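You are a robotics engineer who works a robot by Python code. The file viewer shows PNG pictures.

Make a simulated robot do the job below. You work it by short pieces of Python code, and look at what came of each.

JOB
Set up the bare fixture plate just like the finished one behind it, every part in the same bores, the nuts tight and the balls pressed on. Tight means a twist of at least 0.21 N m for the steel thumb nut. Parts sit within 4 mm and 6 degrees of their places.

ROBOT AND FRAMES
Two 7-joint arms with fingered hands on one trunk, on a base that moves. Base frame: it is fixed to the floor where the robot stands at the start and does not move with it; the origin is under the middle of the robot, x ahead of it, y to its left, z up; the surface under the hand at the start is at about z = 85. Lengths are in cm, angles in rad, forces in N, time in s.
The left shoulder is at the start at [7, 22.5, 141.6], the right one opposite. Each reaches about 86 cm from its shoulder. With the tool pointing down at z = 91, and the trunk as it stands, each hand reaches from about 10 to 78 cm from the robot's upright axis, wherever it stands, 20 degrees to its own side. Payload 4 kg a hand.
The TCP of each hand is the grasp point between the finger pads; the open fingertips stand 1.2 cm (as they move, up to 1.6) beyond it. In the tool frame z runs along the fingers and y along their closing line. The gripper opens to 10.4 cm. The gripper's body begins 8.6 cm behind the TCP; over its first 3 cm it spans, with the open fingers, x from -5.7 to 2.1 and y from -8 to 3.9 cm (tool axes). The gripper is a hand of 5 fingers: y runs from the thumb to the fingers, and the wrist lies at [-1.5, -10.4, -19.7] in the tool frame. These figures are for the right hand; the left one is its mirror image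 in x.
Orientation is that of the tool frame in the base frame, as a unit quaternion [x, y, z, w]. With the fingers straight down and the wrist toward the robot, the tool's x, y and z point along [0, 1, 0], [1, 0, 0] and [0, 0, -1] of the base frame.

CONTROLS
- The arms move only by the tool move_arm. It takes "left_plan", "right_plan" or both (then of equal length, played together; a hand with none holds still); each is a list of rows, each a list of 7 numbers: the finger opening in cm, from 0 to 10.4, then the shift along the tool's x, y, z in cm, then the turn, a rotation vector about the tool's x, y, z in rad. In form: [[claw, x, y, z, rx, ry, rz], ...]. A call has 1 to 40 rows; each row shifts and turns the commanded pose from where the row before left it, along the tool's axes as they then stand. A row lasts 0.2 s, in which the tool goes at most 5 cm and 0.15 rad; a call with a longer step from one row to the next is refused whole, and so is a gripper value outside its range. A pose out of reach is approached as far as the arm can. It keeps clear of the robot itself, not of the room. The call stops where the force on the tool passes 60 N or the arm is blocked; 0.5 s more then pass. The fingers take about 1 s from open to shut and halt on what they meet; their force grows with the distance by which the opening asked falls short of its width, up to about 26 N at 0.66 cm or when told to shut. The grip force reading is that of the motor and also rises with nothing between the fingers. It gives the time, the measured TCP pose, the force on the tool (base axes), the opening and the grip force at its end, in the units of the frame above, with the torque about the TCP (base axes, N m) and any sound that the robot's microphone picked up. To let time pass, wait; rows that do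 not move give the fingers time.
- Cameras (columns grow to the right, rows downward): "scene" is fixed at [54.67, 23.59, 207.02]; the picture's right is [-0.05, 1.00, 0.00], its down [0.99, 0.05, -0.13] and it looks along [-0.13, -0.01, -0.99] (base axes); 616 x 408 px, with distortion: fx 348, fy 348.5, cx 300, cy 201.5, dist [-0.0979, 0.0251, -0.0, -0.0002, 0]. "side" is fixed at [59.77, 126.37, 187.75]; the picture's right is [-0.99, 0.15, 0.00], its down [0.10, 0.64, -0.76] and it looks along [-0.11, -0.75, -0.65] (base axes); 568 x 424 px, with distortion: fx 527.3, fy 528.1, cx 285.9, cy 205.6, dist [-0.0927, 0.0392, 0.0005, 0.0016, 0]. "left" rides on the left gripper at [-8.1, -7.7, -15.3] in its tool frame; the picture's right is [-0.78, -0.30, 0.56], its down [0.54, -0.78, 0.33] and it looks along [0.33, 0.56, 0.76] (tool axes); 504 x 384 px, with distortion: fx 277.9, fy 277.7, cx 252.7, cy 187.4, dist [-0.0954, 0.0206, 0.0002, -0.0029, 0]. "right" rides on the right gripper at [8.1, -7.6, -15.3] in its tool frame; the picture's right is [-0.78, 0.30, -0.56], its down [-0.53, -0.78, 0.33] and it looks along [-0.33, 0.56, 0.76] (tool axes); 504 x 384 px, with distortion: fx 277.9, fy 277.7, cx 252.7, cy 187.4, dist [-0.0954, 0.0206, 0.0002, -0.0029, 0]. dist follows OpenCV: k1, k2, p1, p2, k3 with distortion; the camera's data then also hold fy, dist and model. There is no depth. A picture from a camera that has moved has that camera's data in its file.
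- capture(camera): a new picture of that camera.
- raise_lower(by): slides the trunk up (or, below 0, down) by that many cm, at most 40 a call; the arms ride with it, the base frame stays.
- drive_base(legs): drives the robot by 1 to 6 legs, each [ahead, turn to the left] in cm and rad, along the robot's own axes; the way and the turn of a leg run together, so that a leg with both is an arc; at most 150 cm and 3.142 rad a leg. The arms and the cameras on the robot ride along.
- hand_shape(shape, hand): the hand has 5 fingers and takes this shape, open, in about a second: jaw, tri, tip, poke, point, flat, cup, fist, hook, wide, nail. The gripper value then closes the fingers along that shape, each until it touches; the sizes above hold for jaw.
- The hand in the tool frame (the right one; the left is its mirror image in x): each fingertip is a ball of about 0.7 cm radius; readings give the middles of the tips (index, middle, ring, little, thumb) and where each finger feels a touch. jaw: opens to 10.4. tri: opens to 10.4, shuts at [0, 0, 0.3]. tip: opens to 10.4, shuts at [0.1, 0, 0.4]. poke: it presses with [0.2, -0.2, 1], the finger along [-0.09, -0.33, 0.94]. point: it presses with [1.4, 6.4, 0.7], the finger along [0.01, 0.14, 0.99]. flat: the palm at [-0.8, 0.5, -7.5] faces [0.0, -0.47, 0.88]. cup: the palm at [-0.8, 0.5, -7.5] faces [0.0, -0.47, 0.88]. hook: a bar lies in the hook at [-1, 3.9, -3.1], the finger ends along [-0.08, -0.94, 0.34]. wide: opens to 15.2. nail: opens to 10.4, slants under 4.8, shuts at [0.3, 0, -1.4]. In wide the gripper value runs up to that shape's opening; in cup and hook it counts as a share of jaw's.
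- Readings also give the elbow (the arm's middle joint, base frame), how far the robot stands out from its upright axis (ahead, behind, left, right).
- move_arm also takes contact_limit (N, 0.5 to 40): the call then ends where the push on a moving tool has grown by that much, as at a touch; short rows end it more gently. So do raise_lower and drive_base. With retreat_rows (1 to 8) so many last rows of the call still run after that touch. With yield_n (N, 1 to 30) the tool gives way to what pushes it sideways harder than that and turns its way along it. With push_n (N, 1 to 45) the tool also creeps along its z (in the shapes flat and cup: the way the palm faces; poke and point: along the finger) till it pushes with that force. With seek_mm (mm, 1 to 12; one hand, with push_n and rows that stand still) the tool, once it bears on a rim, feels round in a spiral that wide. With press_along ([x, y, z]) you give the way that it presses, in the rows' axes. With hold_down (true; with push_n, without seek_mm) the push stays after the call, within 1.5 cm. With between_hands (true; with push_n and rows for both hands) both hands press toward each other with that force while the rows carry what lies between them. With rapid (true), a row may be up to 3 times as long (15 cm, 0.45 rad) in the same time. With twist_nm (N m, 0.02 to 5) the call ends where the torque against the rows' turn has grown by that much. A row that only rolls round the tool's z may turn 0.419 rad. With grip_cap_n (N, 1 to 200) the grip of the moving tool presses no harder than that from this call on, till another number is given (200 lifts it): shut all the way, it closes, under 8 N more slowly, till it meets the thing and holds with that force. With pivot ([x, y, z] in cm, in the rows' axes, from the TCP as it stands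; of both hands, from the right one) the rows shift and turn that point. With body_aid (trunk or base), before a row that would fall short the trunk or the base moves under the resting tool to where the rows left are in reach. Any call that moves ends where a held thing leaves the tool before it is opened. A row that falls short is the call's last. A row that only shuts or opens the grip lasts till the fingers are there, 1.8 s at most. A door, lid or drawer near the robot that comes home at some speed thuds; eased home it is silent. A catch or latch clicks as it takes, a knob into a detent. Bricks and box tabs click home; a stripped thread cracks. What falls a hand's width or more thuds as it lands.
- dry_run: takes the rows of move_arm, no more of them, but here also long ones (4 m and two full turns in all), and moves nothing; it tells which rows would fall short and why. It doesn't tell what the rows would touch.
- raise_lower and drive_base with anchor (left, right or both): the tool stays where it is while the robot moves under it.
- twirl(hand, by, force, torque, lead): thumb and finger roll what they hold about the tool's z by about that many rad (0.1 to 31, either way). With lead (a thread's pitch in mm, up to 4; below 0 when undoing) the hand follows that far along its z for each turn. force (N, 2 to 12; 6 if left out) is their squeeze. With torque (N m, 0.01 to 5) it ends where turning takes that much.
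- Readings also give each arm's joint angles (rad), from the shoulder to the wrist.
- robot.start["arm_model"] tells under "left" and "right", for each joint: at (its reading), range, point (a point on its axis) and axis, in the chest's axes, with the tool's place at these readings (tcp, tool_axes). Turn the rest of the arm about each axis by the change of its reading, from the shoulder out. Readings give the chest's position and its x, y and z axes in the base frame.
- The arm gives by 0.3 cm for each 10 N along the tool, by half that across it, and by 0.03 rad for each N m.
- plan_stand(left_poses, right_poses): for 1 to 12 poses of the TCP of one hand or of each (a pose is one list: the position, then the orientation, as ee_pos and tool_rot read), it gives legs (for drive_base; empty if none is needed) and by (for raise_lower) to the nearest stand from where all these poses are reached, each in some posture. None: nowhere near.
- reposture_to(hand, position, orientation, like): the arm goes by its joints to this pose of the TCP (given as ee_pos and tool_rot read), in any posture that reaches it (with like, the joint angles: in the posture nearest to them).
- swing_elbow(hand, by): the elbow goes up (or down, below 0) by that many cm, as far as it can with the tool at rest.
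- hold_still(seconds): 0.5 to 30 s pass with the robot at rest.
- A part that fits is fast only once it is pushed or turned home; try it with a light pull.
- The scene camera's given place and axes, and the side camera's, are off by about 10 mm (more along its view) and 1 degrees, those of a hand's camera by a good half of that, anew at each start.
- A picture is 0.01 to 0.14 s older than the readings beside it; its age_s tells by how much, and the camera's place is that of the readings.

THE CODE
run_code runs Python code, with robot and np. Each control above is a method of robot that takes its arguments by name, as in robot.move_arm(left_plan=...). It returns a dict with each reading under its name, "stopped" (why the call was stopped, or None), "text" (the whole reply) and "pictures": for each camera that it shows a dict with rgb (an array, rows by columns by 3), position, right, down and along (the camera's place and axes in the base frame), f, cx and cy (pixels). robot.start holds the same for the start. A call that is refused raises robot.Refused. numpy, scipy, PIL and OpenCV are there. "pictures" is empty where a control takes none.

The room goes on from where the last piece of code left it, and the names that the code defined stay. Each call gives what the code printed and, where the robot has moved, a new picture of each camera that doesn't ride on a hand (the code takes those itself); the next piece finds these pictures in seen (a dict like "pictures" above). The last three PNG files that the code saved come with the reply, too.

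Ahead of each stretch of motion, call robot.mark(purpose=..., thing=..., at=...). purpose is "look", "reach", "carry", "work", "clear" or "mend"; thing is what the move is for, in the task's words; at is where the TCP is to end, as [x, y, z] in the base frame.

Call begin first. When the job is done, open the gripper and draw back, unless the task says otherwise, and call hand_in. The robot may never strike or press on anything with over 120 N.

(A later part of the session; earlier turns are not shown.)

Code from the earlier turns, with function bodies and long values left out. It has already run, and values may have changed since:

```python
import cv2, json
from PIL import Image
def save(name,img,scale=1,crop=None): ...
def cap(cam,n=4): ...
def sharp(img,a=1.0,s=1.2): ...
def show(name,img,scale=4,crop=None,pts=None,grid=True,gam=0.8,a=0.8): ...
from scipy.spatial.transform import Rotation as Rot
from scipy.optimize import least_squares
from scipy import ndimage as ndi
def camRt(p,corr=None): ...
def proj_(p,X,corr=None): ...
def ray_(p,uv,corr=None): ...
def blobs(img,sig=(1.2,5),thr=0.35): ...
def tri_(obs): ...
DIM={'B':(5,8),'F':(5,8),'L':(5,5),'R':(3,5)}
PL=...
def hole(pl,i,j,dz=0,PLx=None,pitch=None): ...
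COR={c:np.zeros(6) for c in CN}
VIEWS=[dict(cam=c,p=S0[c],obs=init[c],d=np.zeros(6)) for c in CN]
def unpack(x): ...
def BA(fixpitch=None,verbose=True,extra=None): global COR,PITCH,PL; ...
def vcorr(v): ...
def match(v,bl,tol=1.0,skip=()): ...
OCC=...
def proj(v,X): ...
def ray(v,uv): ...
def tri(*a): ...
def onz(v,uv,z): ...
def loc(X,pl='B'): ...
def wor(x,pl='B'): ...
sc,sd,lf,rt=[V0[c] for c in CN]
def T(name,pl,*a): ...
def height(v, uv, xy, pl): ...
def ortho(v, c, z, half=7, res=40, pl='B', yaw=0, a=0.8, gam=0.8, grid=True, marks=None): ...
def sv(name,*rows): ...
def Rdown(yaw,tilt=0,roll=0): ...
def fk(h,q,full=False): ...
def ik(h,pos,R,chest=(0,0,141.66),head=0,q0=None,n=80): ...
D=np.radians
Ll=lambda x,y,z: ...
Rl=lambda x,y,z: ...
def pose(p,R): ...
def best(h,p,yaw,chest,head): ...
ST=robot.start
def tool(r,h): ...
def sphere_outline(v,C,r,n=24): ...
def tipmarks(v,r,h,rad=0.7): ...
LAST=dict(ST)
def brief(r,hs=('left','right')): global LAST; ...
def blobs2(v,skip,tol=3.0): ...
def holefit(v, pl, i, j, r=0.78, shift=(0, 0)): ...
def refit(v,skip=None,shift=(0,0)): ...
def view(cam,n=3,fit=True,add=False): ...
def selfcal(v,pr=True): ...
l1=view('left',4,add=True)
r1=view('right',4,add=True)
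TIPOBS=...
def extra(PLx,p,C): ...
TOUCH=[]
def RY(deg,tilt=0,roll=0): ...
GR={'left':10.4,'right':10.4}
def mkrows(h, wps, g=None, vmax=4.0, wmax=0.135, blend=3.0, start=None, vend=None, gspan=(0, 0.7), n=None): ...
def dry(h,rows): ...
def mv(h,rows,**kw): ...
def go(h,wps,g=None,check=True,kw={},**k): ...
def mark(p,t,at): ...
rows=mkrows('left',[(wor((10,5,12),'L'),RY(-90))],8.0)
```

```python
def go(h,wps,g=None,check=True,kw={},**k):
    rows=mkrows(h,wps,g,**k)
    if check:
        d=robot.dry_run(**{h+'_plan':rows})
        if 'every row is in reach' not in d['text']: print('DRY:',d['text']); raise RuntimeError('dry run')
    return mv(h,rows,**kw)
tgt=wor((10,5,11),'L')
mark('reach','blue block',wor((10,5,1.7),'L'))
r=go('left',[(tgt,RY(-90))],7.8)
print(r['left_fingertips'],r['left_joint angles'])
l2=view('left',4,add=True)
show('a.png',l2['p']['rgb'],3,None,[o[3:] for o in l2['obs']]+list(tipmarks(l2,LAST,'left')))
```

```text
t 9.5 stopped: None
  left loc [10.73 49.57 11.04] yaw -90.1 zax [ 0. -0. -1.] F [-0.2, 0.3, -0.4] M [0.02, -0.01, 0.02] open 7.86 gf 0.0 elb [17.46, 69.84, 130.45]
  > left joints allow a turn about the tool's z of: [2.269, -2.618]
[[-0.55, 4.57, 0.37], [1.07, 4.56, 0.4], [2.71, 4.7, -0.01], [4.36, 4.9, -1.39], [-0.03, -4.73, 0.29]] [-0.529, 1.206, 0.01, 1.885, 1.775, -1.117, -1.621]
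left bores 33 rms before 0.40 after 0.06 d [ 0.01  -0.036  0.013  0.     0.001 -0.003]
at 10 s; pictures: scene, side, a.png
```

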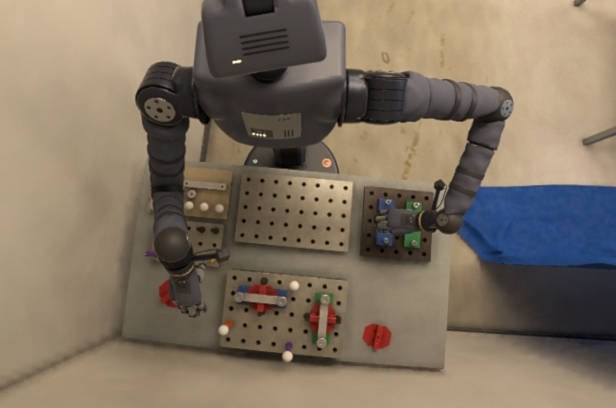

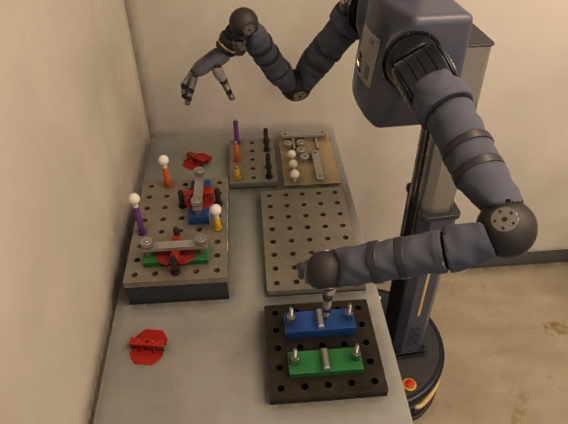

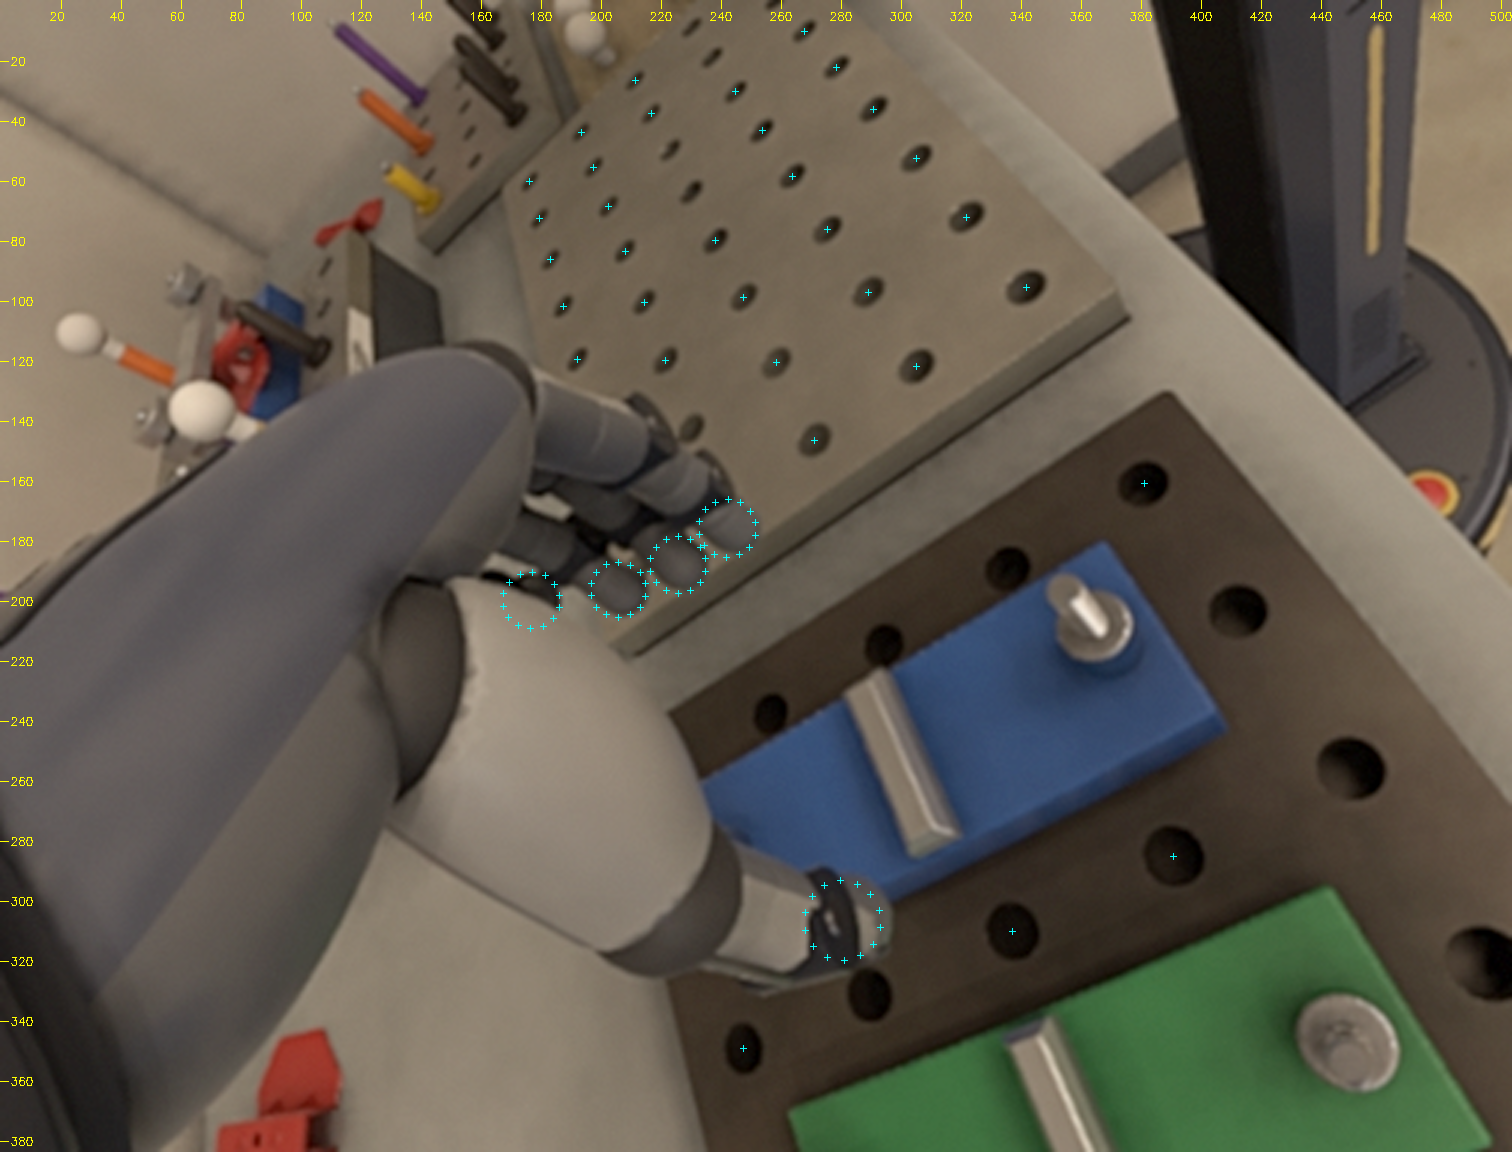

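```python
BA(5.0,extra=extra)
print(loc(tool(LAST,'left')[0],'L'))
T('blue corner -x+y','L',(l2,(408.3,236.3)),(sd,(355.7,326.7)))
T('green corner -x-y','L',(l2,(442.3,295.7)),(sc,(405.6,200.8)))
print('stud top',height(l2,(354.3,197),(3.4,5),'L'),'collar',height(l2,(364.3,207.8),(3.4,5),'L'))
sv('a.png',[ortho(l2,(10,10),2.8,(10,9),40,'L'),ortho(l2,(10,10),1.6,(10,9),40,'L')])
show('b.png',l2['p']['rgb'],7,(260,160,430,310))
```

```text
B [29.734  3.937 87.155 -0.055] [0.08  0.071 0.102 0.002]
F [64.191  2.038 93.155 -0.055] [0.082 0.047 0.102 0.002]
L [33.191 48.329 87.159 -0.055] [0.052 0.068 0.103 0.002]
R [ 47.566 -26.583  87.159  -0.055] [0.124 0.06  0.104 0.002]
pitch 4.99999951827156 9.999349896067672e-05
scene [ 0.428 -0.767 -2.674  0.007 -0.002  0.017]
side [-0.523  0.412  0.213  0.009 -0.018 -0.006]
left [-0.252  0.871  1.133  0.008  0.007  0.001]
right [ 0.205  0.458 -0.091  0.002 -0.005  0.003]
[('scene', 71, 0.07), ('side', 67, 0.08), ('left', 31, 0.07), ('right', 15, 0.09), ('left', 12, 0.1), ('right', 17, 0.07), ('left', 33, 0.06)]
[ 9.675  5.044 11.041]
blue corner -x+y [1.98 7.83 2.89] w [35.6  56.04 90.04] [0.13 0.13]
green corner -x-y [ 2.02 12.25  1.07] w [35.88 60.45 88.23] [0.07 0.07]
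stud top (np.float64(7.52), np.float64(0.04)) collar (np.float64(4.84), np.float64(0.02))
at 10 s; pictures: a.png, b.png
```

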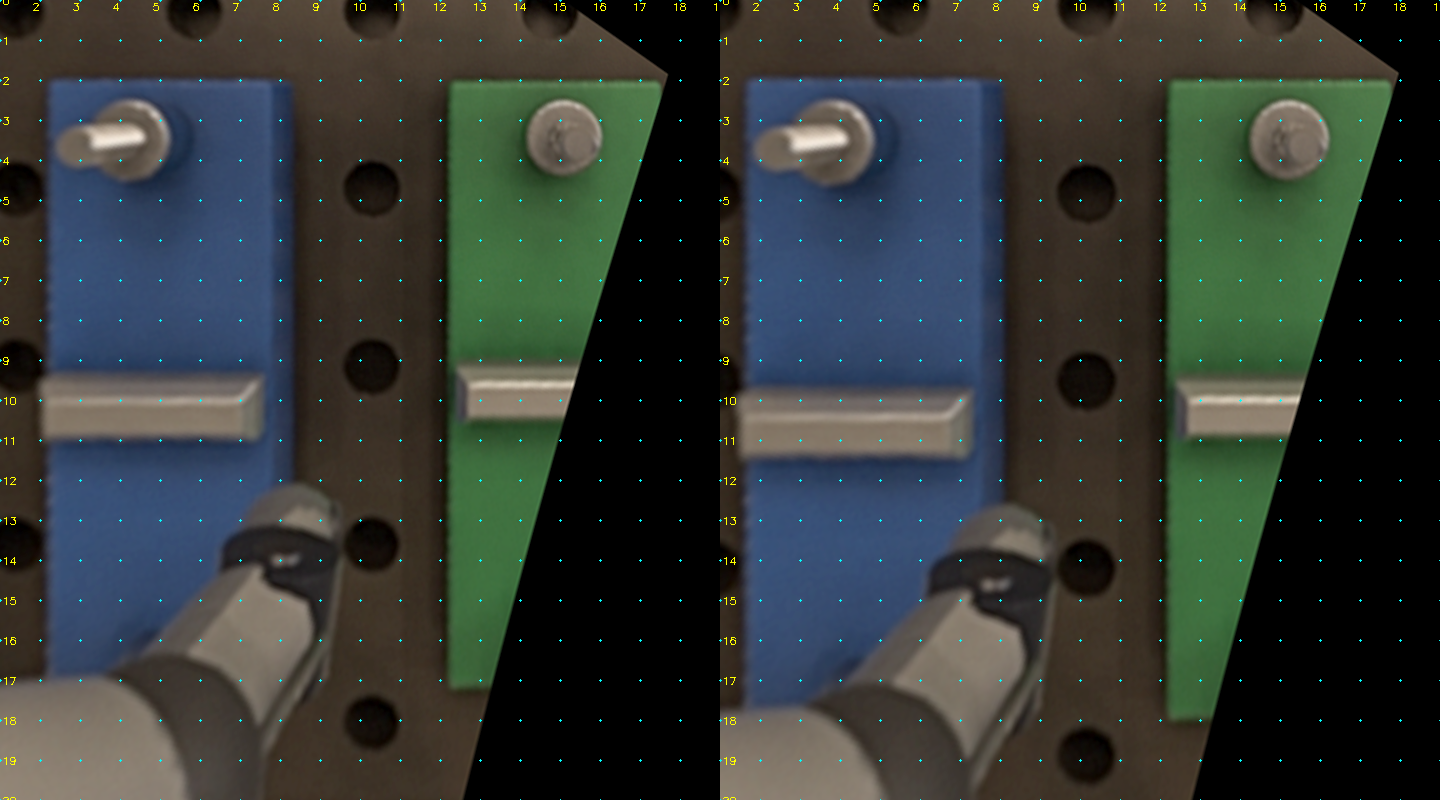

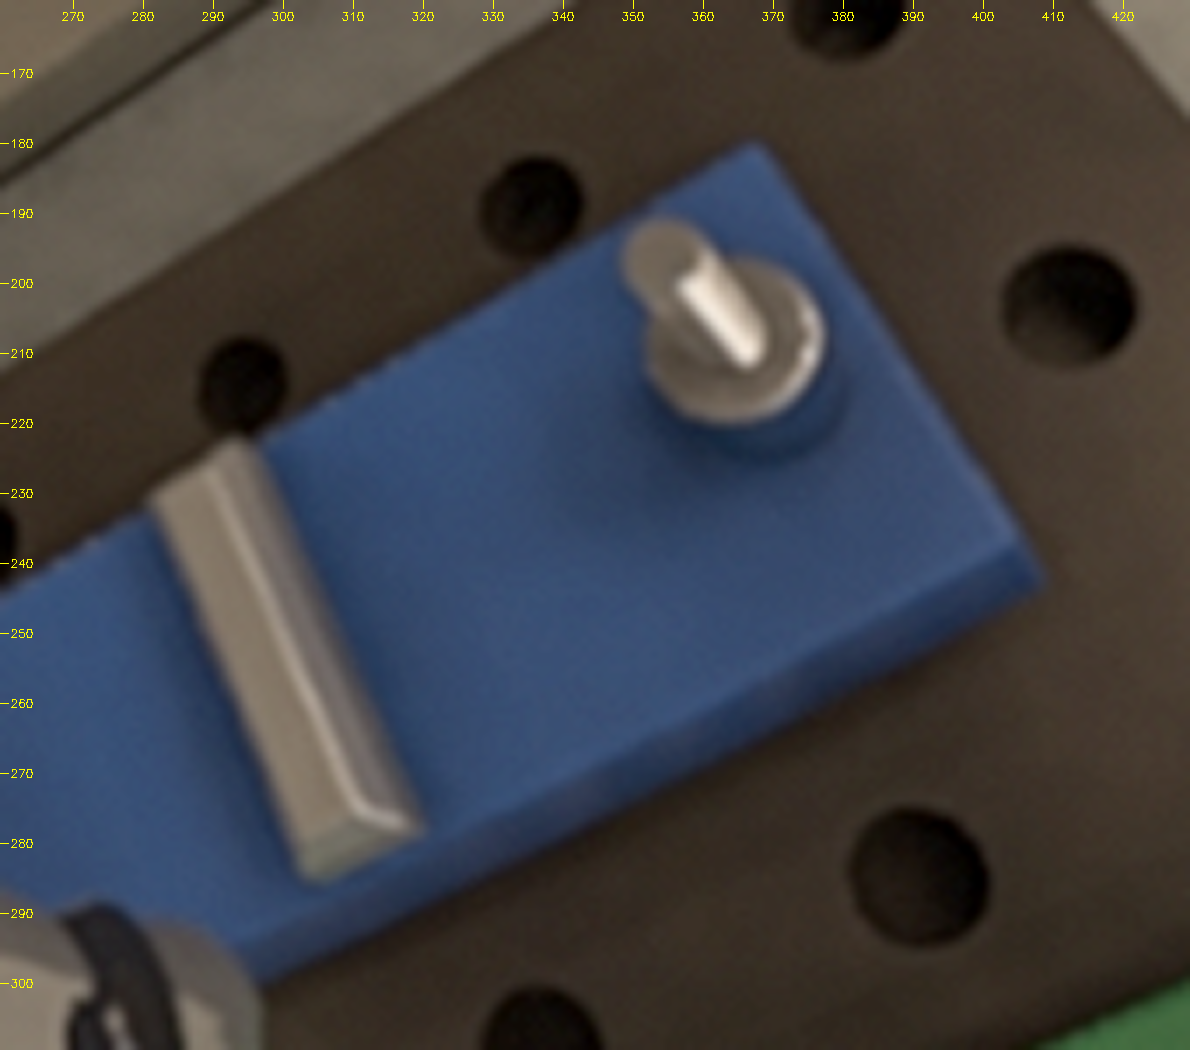

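```python
r=go('left',[(wor((10,5,7),'L'),RY(-90)),(wor((10,5,1.8),'L'),RY(-90),2.0)],blend=2)
print(loc(tool(LAST,'left')[0],'L'))
r=mv('left',[[0,0,0,0,0,0,0]])
print(r['left_fingertips']); print(loc(tool(LAST,'left')[0],'L'))
l3=view('left',3,add=True)
show('a.png',l3['p']['rgb'],3,None,[o[3:] for o in l3['obs']]+list(tipmarks(l3,LAST,'left')))
```

```text
t 10.9 stopped: None
  left loc [11.4  49.25  1.82] yaw -89.9 zax [ 0. -0. -1.] F [0.1, -0.1, -0.1] M [-0.02, -0.01, 0.03] open 7.86 gf 0.0 elb [18.58, 66.21, 123.39]
  > left joints allow a turn about the tool's z of: [3.142, -2.094]
[10.403  4.734  1.821]
t 12.6 stopped: None
  left loc [11.31 49.24  1.97] yaw -90.0 zax [ 0. -0. -1.] F [-0.8, -1.2, -0.7] M [0.01, -0.01, 0.03] open 5.29 gf 17.6 elb [18.58, 66.21, 123.39]
  > left_mean force: [0.09, -0.34, 0.26]
  > left_touch: [[-0.51, 2.59, 0.45], -, -, -, -]
  > right_mean force: [0.21, 0.08, 0.0]
  > left joints allow a turn about the tool's z of: [3.142, -2.094]
[[-0.57, 3.11, 0.38], [1.13, 3.32, 0.39], [2.68, 3.33, 0.0], [4.18, 3.06, -1.29], [0.04, -3.79, 0.26]]
[10.314  4.729  1.971]
left bores 14 rms before 1.21 after 0.08 d [-0.005 -0.025 -0.192  0.002  0.002 -0.002]
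at 13 s; pictures: scene, side, a.png
```

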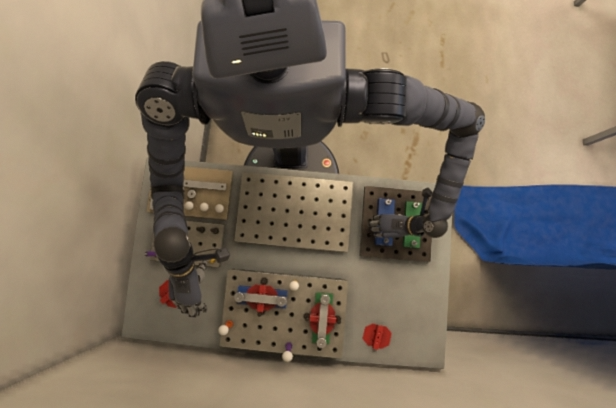

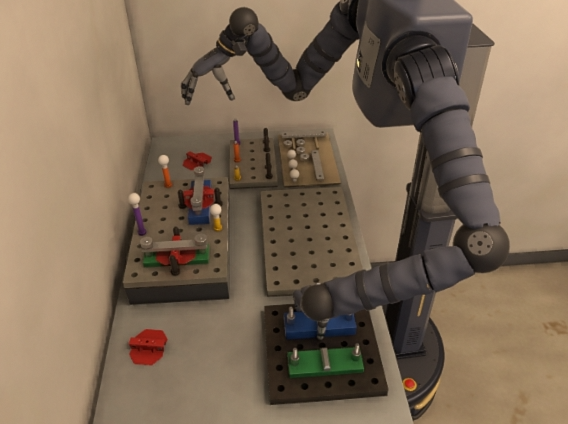

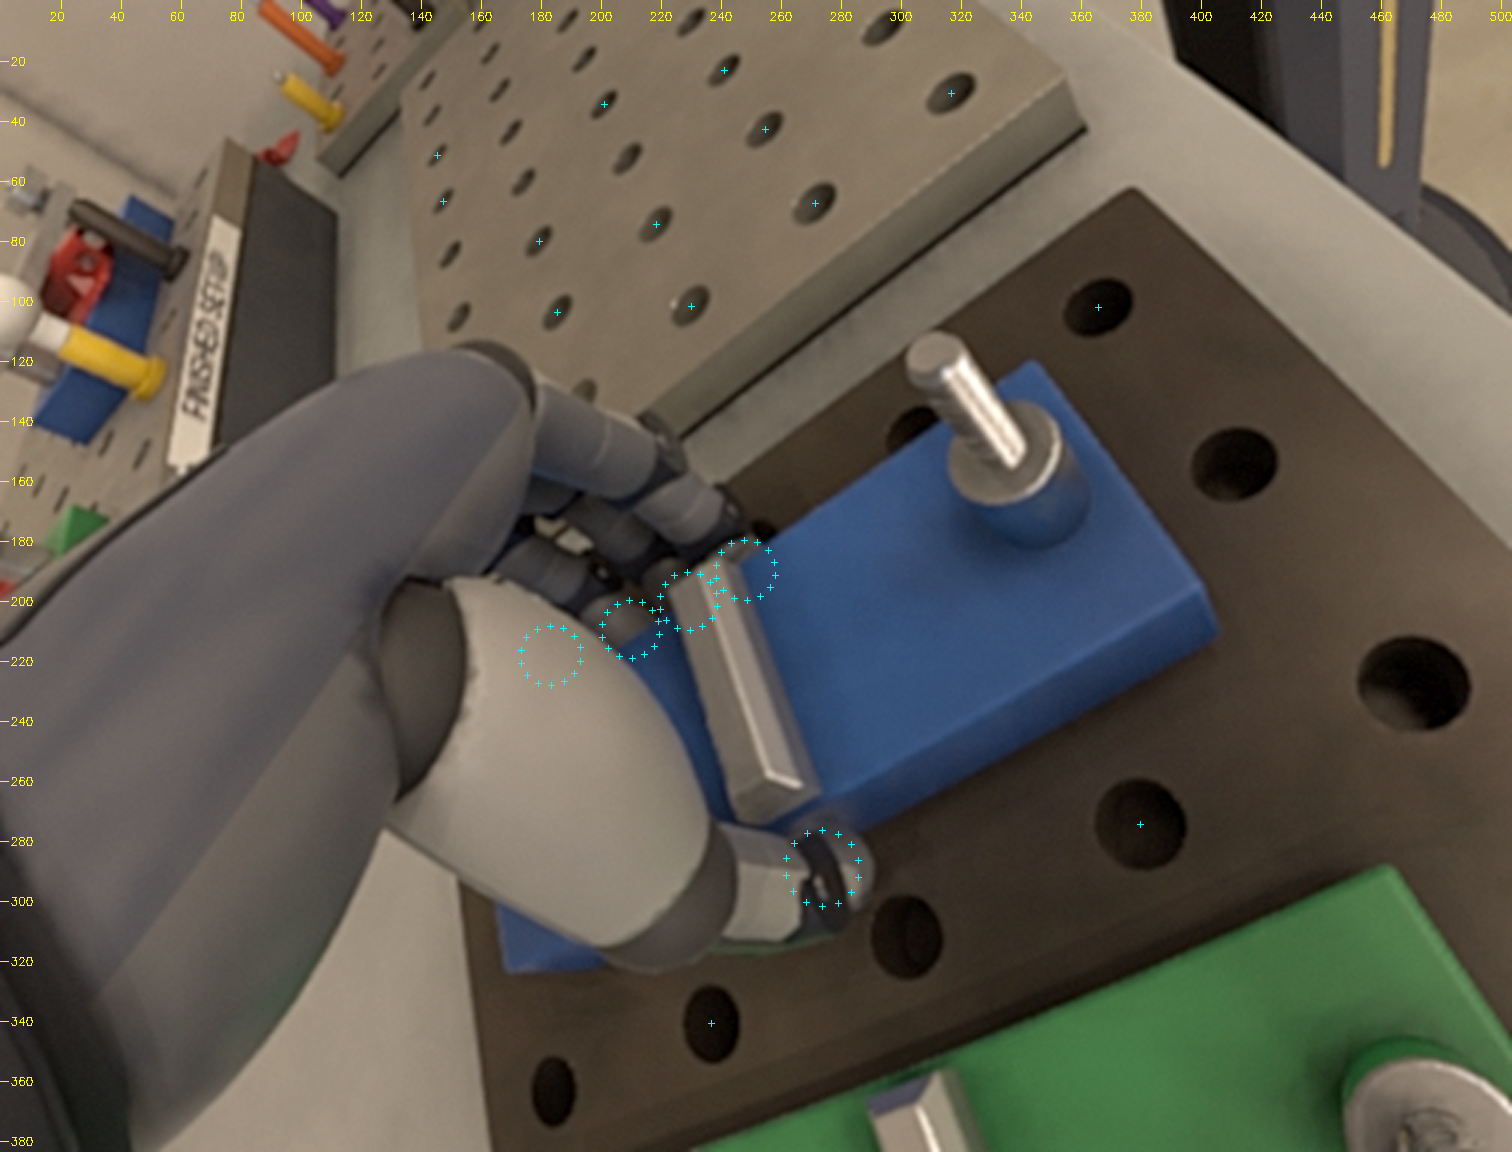

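```python
mark('carry','blue block',wor((5,10,2)))
r=mv('left',[[0,0,0,0,0,0,0]]+[[0,0,0,-d,0,0,0] for d in (0.3,0.5,0.7,0.9,1.1,1.1,0.6)],contact_limit=30)
print(r['left_fingertips']); print(loc(tool(LAST,'left')[0],'L'))
l4=view('left',3)
show('a.png',l4['p']['rgb'],3,None,[o[3:] for o in l4['obs']])
show('b.png',seen['side']['rgb'] if False else cap('side',3)['rgb'],6,(250,260,400,400))
```

```text
t 15.4 stopped: None
  left loc [11.23 49.47  7.11] yaw -89.9 zax [ 0. -0. -1.] F [-0.7, 0.7, -8.1] M [-0.01, -0.01, -0.03] open 4.37 gf 26.0 elb [18.26, 68.42, 127.14]
  > left_touch: [[-0.61, 2.57, 0.43], [1.09, 2.68, 0.41], [2.79, 2.49, -0.07], [4.21, 2.52, -0.88], [-0.09, -3.02, 0.29]]
  > left joints allow a turn about the tool's z of: [2.269, -2.443]
[[-0.66, 3.01, 0.42], [1.19, 3.11, 0.38], [2.78, 3.01, 0.02], [4.24, 2.77, -1.18], [-0.17, -3.38, 0.32]]
[10.231  4.955  7.111]
left bores 29 rms before 0.52 after 0.06 d [-0.017  0.1   -0.078  0.    -0.    -0.001]
at 15 s; pictures: scene, side, a.png, b.png
```

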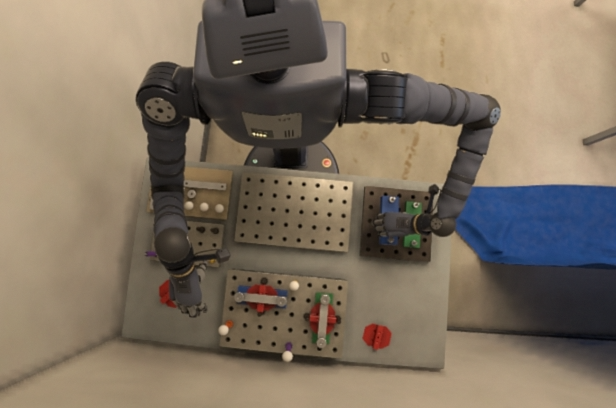

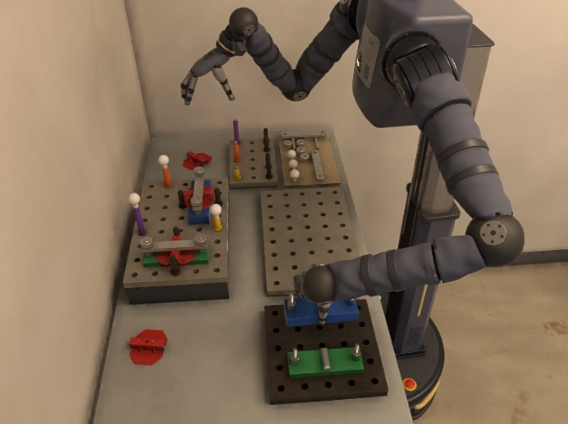

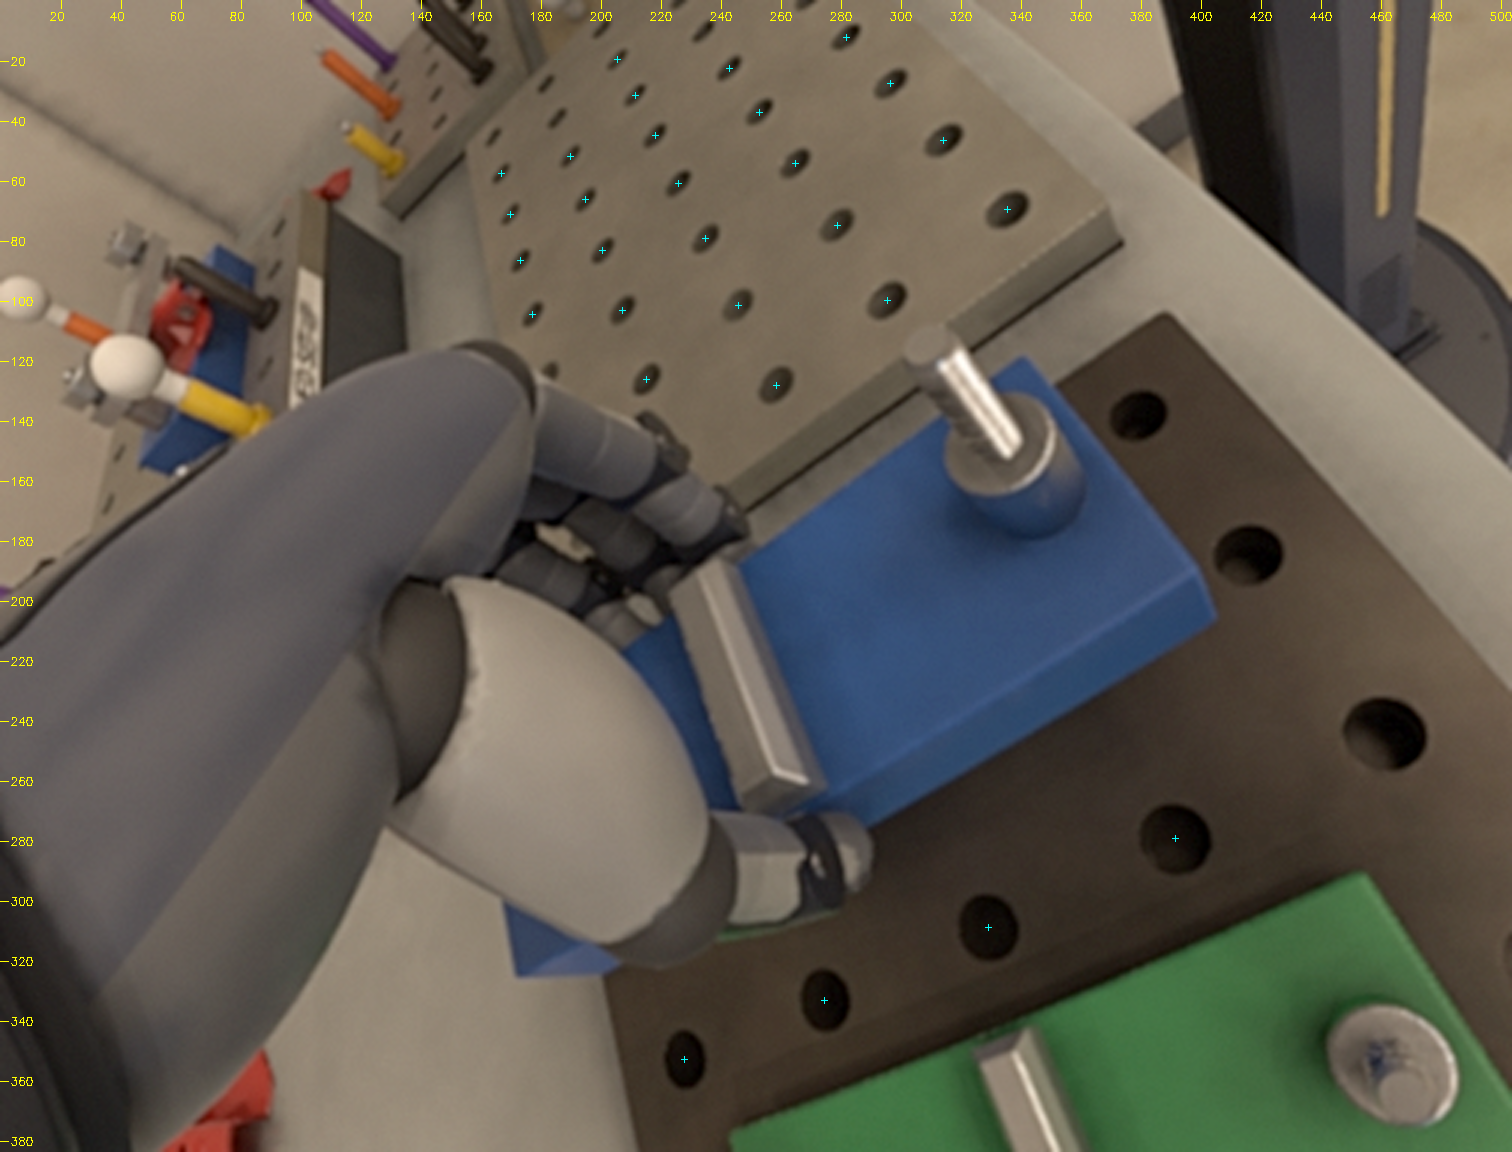

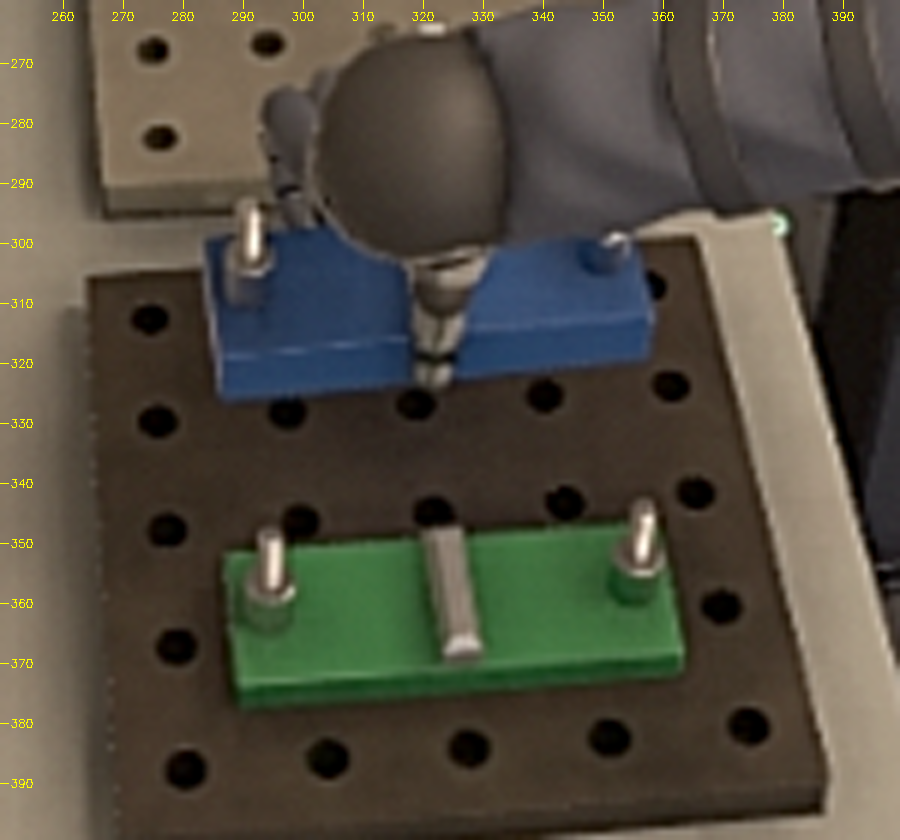

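```python
def seg3(a,b,n=12,m=0.08):
    a=np.array(a,float);b=np.array(b,float); s=np.linspace(m,1-m,n)[:,None]; d=(b-a)/np.linalg.norm(b-a)
    return [('l',p,d) for p in a+s*(b-a)]
def circ3(c,r,n=20,a0=0,a1=2*np.pi):
    return [('l',np.array(c,float)+r*np.array([np.cos(t),np.sin(t),0]),np.array([-np.sin(t),np.cos(t),0])) for t in np.linspace(a0,a1,n,endpoint=False)]
def cyl3(c,r,z0,z1,n=6):
    return [('c',np.array([c[0],c[1],z]),(r,s)) for z in np.linspace(z0,z1,n) for s in(1,-1)]
def sph3(c,r,n=24):
    return [('s',np.array(c,float),(r,t)) for t in np.linspace(0,2*np.pi,n,endpoint=False)]
def model_pts(v,M,p,R):
    C=camRt(v['p'],vcorr(v))[1]; X=[];Tn=[]
    for k,a,b in M:
        x=p+R@a
        if k=='l': t=R@b
        elif k=='c':
            t=R[:,2]; d=x-C; d=d-t*(d@t); L=np.linalg.norm(d); d/=L; nn=np.cross(t,d); sn=min(b[0]/L,.99)
            x=x+b[0]*(b[1]*nn*np.sqrt(1-sn*sn)-d*sn)
        else:
            d=x-C; L=np.linalg.norm(d); d/=L; e1=np.cross(d,[0.01,0.02,1]); e1/=np.linalg.norm(e1); e2=np.cross(d,e1); sn=b[0]/L
            x=x+b[0]*(np.sqrt(1-sn*sn)*(np.cos(b[1])*e1+np.sin(b[1])*e2)-sn*d); t=-np.sin(b[1])*e1+np.cos(b[1])*e2
        X.append(x);Tn.append(t)
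    X=np.array(X);Tn=np.array(Tn); u=proj(v,X); du=proj(v,X+0.01*Tn)-u; du/=np.linalg.norm(du,axis=1)[:,None]+1e-12
    return u,np.c_[-du[:,1],du[:,0]]
def edgesearch(v,u,nrm,w,thr,test=None):
    im=v.setdefault('f',cv2.GaussianBlur(v['p']['rgb'].astype(np.float32),(0,0),0.5)); H,W=im.shape[:2]
    s=np.arange(-w-1,w+1.01,0.25); Pp=u[:,None,:]+s[None,:,None]*nrm[:,None,:]
    I=cv2.remap(im,Pp[...,0].astype(np.float32),Pp[...,1].astype(np.float32),cv2.INTER_CUBIC)
    G=np.linalg.norm(I[:,4:]-I[:,:-4],axis=2); sg=s[2:-2]
    out=[];ok=[]
    for i in range(len(u)):
        g=G[i]; pk=[k for k in range(1,len(g)-1) if g[k]>=g[k-1] and g[k]>g[k+1] and g[k]>thr and abs(sg[k])<=w]
        if not pk or not(2<u[i,0]<W-3 and 2<u[i,1]<H-3): out.append(u[i]);ok.append(False);continue
        k=max(pk,key=lambda k:g[k]*np.exp(-0.5*(sg[k]/w)**2))
        dk=0.5*(g[k-1]-g[k+1])/(g[k-1]-2*g[k]+g[k+1]-1e-9); o=sg[k]+0.25*dk
        out.append(u[i]+o*nrm[i])
        good=True
        if test is not None: good=test(I[i,max(k+2-7,0)],I[i,min(k+2+7,len(s)-1)])
        ok.append(good)
    return np.array(out),np.array(ok)
def fitpose(vms,p,R,sig=(.3,.3,.3,.05,.05,.05),ws=(6,3,2,1.5),thr=4,test=None,pr=True,name=None,scale=4):
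    p0,R0=np.array(p,float),R.copy(); x=np.zeros(6); sig=np.array(sig)
    PR=lambda x:(p0+R0@x[:3],R0@Rot.from_rotvec(x[3:]).as_matrix())
    for w in ws:
        E=[]
        for v,M in vms:
            u,n=model_pts(v,M,*PR(x)); ww=w if v['cam'] in('left','right') else min(w,2)
            e,ok=edgesearch(v,u,n,ww,thr,test); E.append((e,n,ok))
        def f(x):
            r=[x/sig]
            for (v,M),(e,n,ok) in zip(vms,E):
                u,_=model_pts(v,M,*PR(x)); r.append(((u-e)*n).sum(1)[ok]/0.5)
            return np.concatenate(r)
        s=least_squares(f,x,loss='cauchy' if w<=3 else 'soft_l1',f_scale=1.0 if w<=3 else 2,x_scale=sig,max_nfev=15); x=s.x
    if pr: print('fit',x.round(3),'sd',np.sqrt(np.diag(np.linalg.inv(s.jac.T@s.jac))).round(3),'n',[int(e[2].sum()) for e in E],'med res px %.2f'%(0.5*np.median(np.abs(s.fun[6:]))))
    if name:
        tiles=[]
        for (v,M),(e,n,ok) in zip(vms,E):
            u,_=model_pts(v,M,*PR(x)); lo=u.min(0)-15;hi=u.max(0)+15; sc_=int(np.clip(800/max(hi-lo),2,10))
            show('/tmp/_t.png',v['p']['rgb'],sc_,(lo[0],lo[1],hi[0],hi[1]),u[ok],gam=0.7); tiles.append(np.array(Image.open('/tmp/_t.png')))
        hh=max(t.shape[0] for t in tiles); sv(name,[np.pad(t,((0,hh-t.shape[0]),(0,0),(0,0))) for t in tiles])
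    return PR(x)
def RZ(deg): return Rot.from_euler('z',PL['B'][3]+D(deg)).as_matrix()
def blockM(h,ends=(-1,),sides=(1,)):
    M=[]
    for s in(1,-1):
        M+=seg3((-8,2.8*s,h),(8,2.8*s,h),24,.02)+seg3((8*s,-2.8,h),(8*s,2.8,h),10)
    for s in sides: M+=seg3((-8,2.8*s,0),(8,2.8*s,0),24,.02)
    for e in ends: M+=circ3((6.6*e,0,h+2.0),0.9,14)+cyl3((6.6*e,0),0.4,h+3.2,h+4.4,4)
    return M
def rep(p,R,pl='B'):
    Rl=RZ(0).T@R; print('obj loc',loc(p,pl).round(2),'yaw %.2f'%np.degrees(np.arctan2(Rl[1,0],Rl[0,0])),'up',Rl[:,2].round(3))
p,R=fitpose([(l3,blockM(2.8))],wor((10,5,0),'L'),RZ(0),name='a.png'); rep(p,R,'L')
s4=view('side',3);s4['d']=np.zeros(6)
p,R=fitpose([(l4,blockM(2.8)),(s4,blockM(2.8,(1,)))],wor((9.95,5.1,5.1),'L'),RZ(0),name='b.png'); rep(p,R,'L')
def inhand(h,p,R,v=None):
    tp,TR=tool(LAST,h); return TR.T@(p-tp),TR.T@R
HB=inhand('left',p,R); print(HB)
```

```text
fit [-0.002  0.025 -0.011 -0.001  0.005  0.006] sd [0.012 0.019 0.024 0.004 0.002 0.002] n [86] med res px 0.36
obj loc [10.    5.02 -0.01] yaw 0.36 up [0.005 0.001 1.   ]
fit [-0.044 -0.042 -0.018 -0.009  0.004  0.032] sd [0.012 0.016 0.024 0.004 0.003 0.002] n [86, 102] med res px 0.33
obj loc [9.91 5.06 5.08] yaw 1.85 up [0.004 0.009 1.   ]
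(array([-0.325, -0.103,  2.029]), array([[ 1.   , -0.031,  0.004],
       [-0.031, -0.999, -0.009],
       [ 0.004,  0.009, -1.   ]]))
at 15 s; pictures: a.png, _t.png, b.png
```

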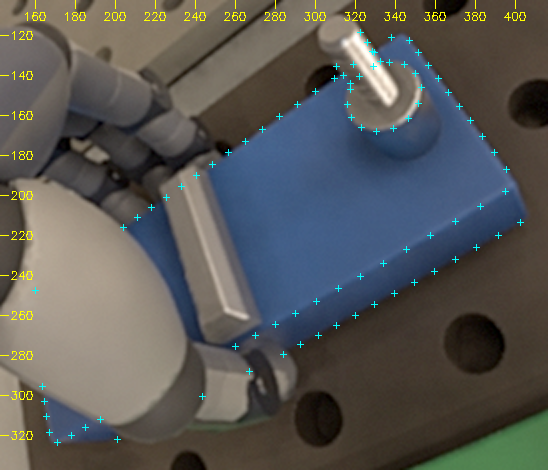

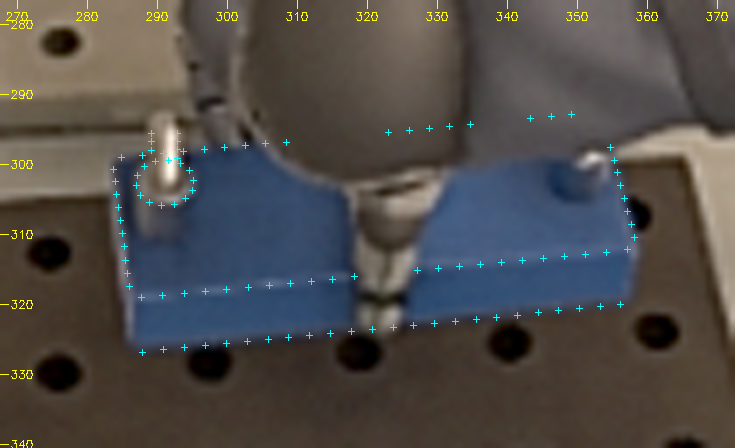

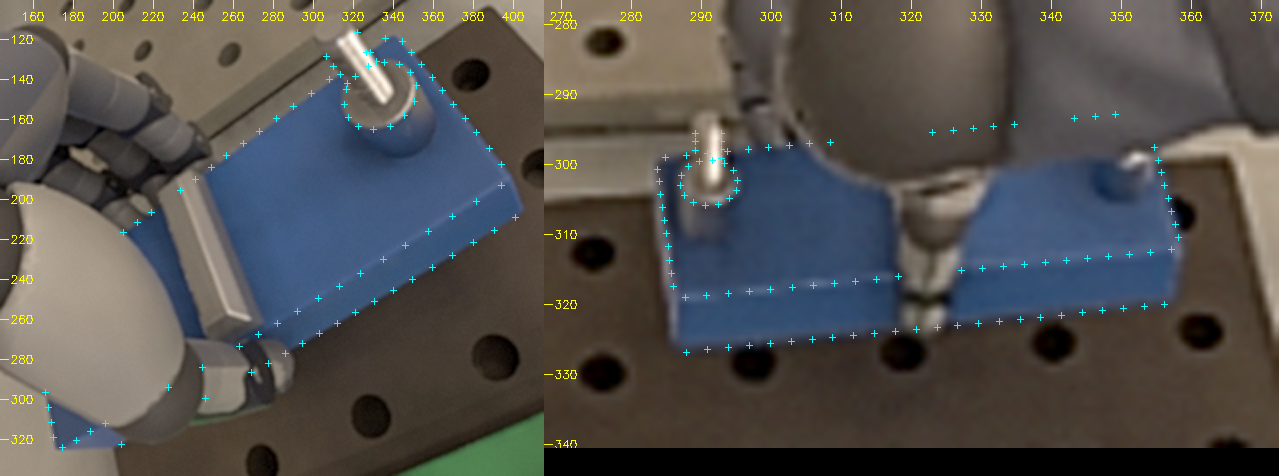

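```python
def tool_for(H,p,R):
    TR=R@H[1].T; return p-TR@H[0],TR
def obj_from(h,H):
    tp,TR=tool(LAST,h); return tp+TR@H[0],TR@H[1]
a=tool_for(HB,wor((9,38,6.5)),RZ(25)); b=tool_for(HB,wor((5,12,6)),RZ(88)); c=tool_for(HB,wor((5,10,3.0)),RZ(90))
r=go('left',[a,b,(c[0],c[1],2.0)],vmax=3.5)
l5=view('left',3,add=True); s5=view('side',3)
p,R=fitpose([(l5,blockM(2.8))],*obj_from('left',HB),name='b.png'); rep(p,R)
show('a.png',l5['p']['rgb'],3,None,[o[3:] for o in l5['obs']])
```

```text
t 20.9 stopped: None
  left loc [ 5.29 10.2   4.86] yaw -1.9 zax [-0.008  0.006 -1.   ] F [-0.6, 0.3, -9.0] M [0.01, -0.01, 0.0] open 4.3 gf 26.1 elb [11.79, 44.02, 110.8]
  > left_touch: [[-0.61, 2.63, 0.4], [1.11, 2.61, 0.38], [2.7, 2.58, -0.06], [4.31, 2.59, -0.77], [0.1, -2.98, 0.3]]
  > left joints allow a turn about the tool's z of: [4.538, -0.698]
left bores 14 rms before 1.77 after 0.14 d [ 0.063 -0.118 -0.172  0.001  0.001 -0.001]
fit [ 0.013  0.011 -0.258 -0.017 -0.004 -0.021] sd [0.011 0.015 0.023 0.004 0.003 0.002] n [75] med res px 0.21
obj loc [5.15 9.9  2.58] yaw 88.73 up [-0.018 -0.005  1.   ]
at 21 s; pictures: scene, side, _t.png, b.png, a.png
```

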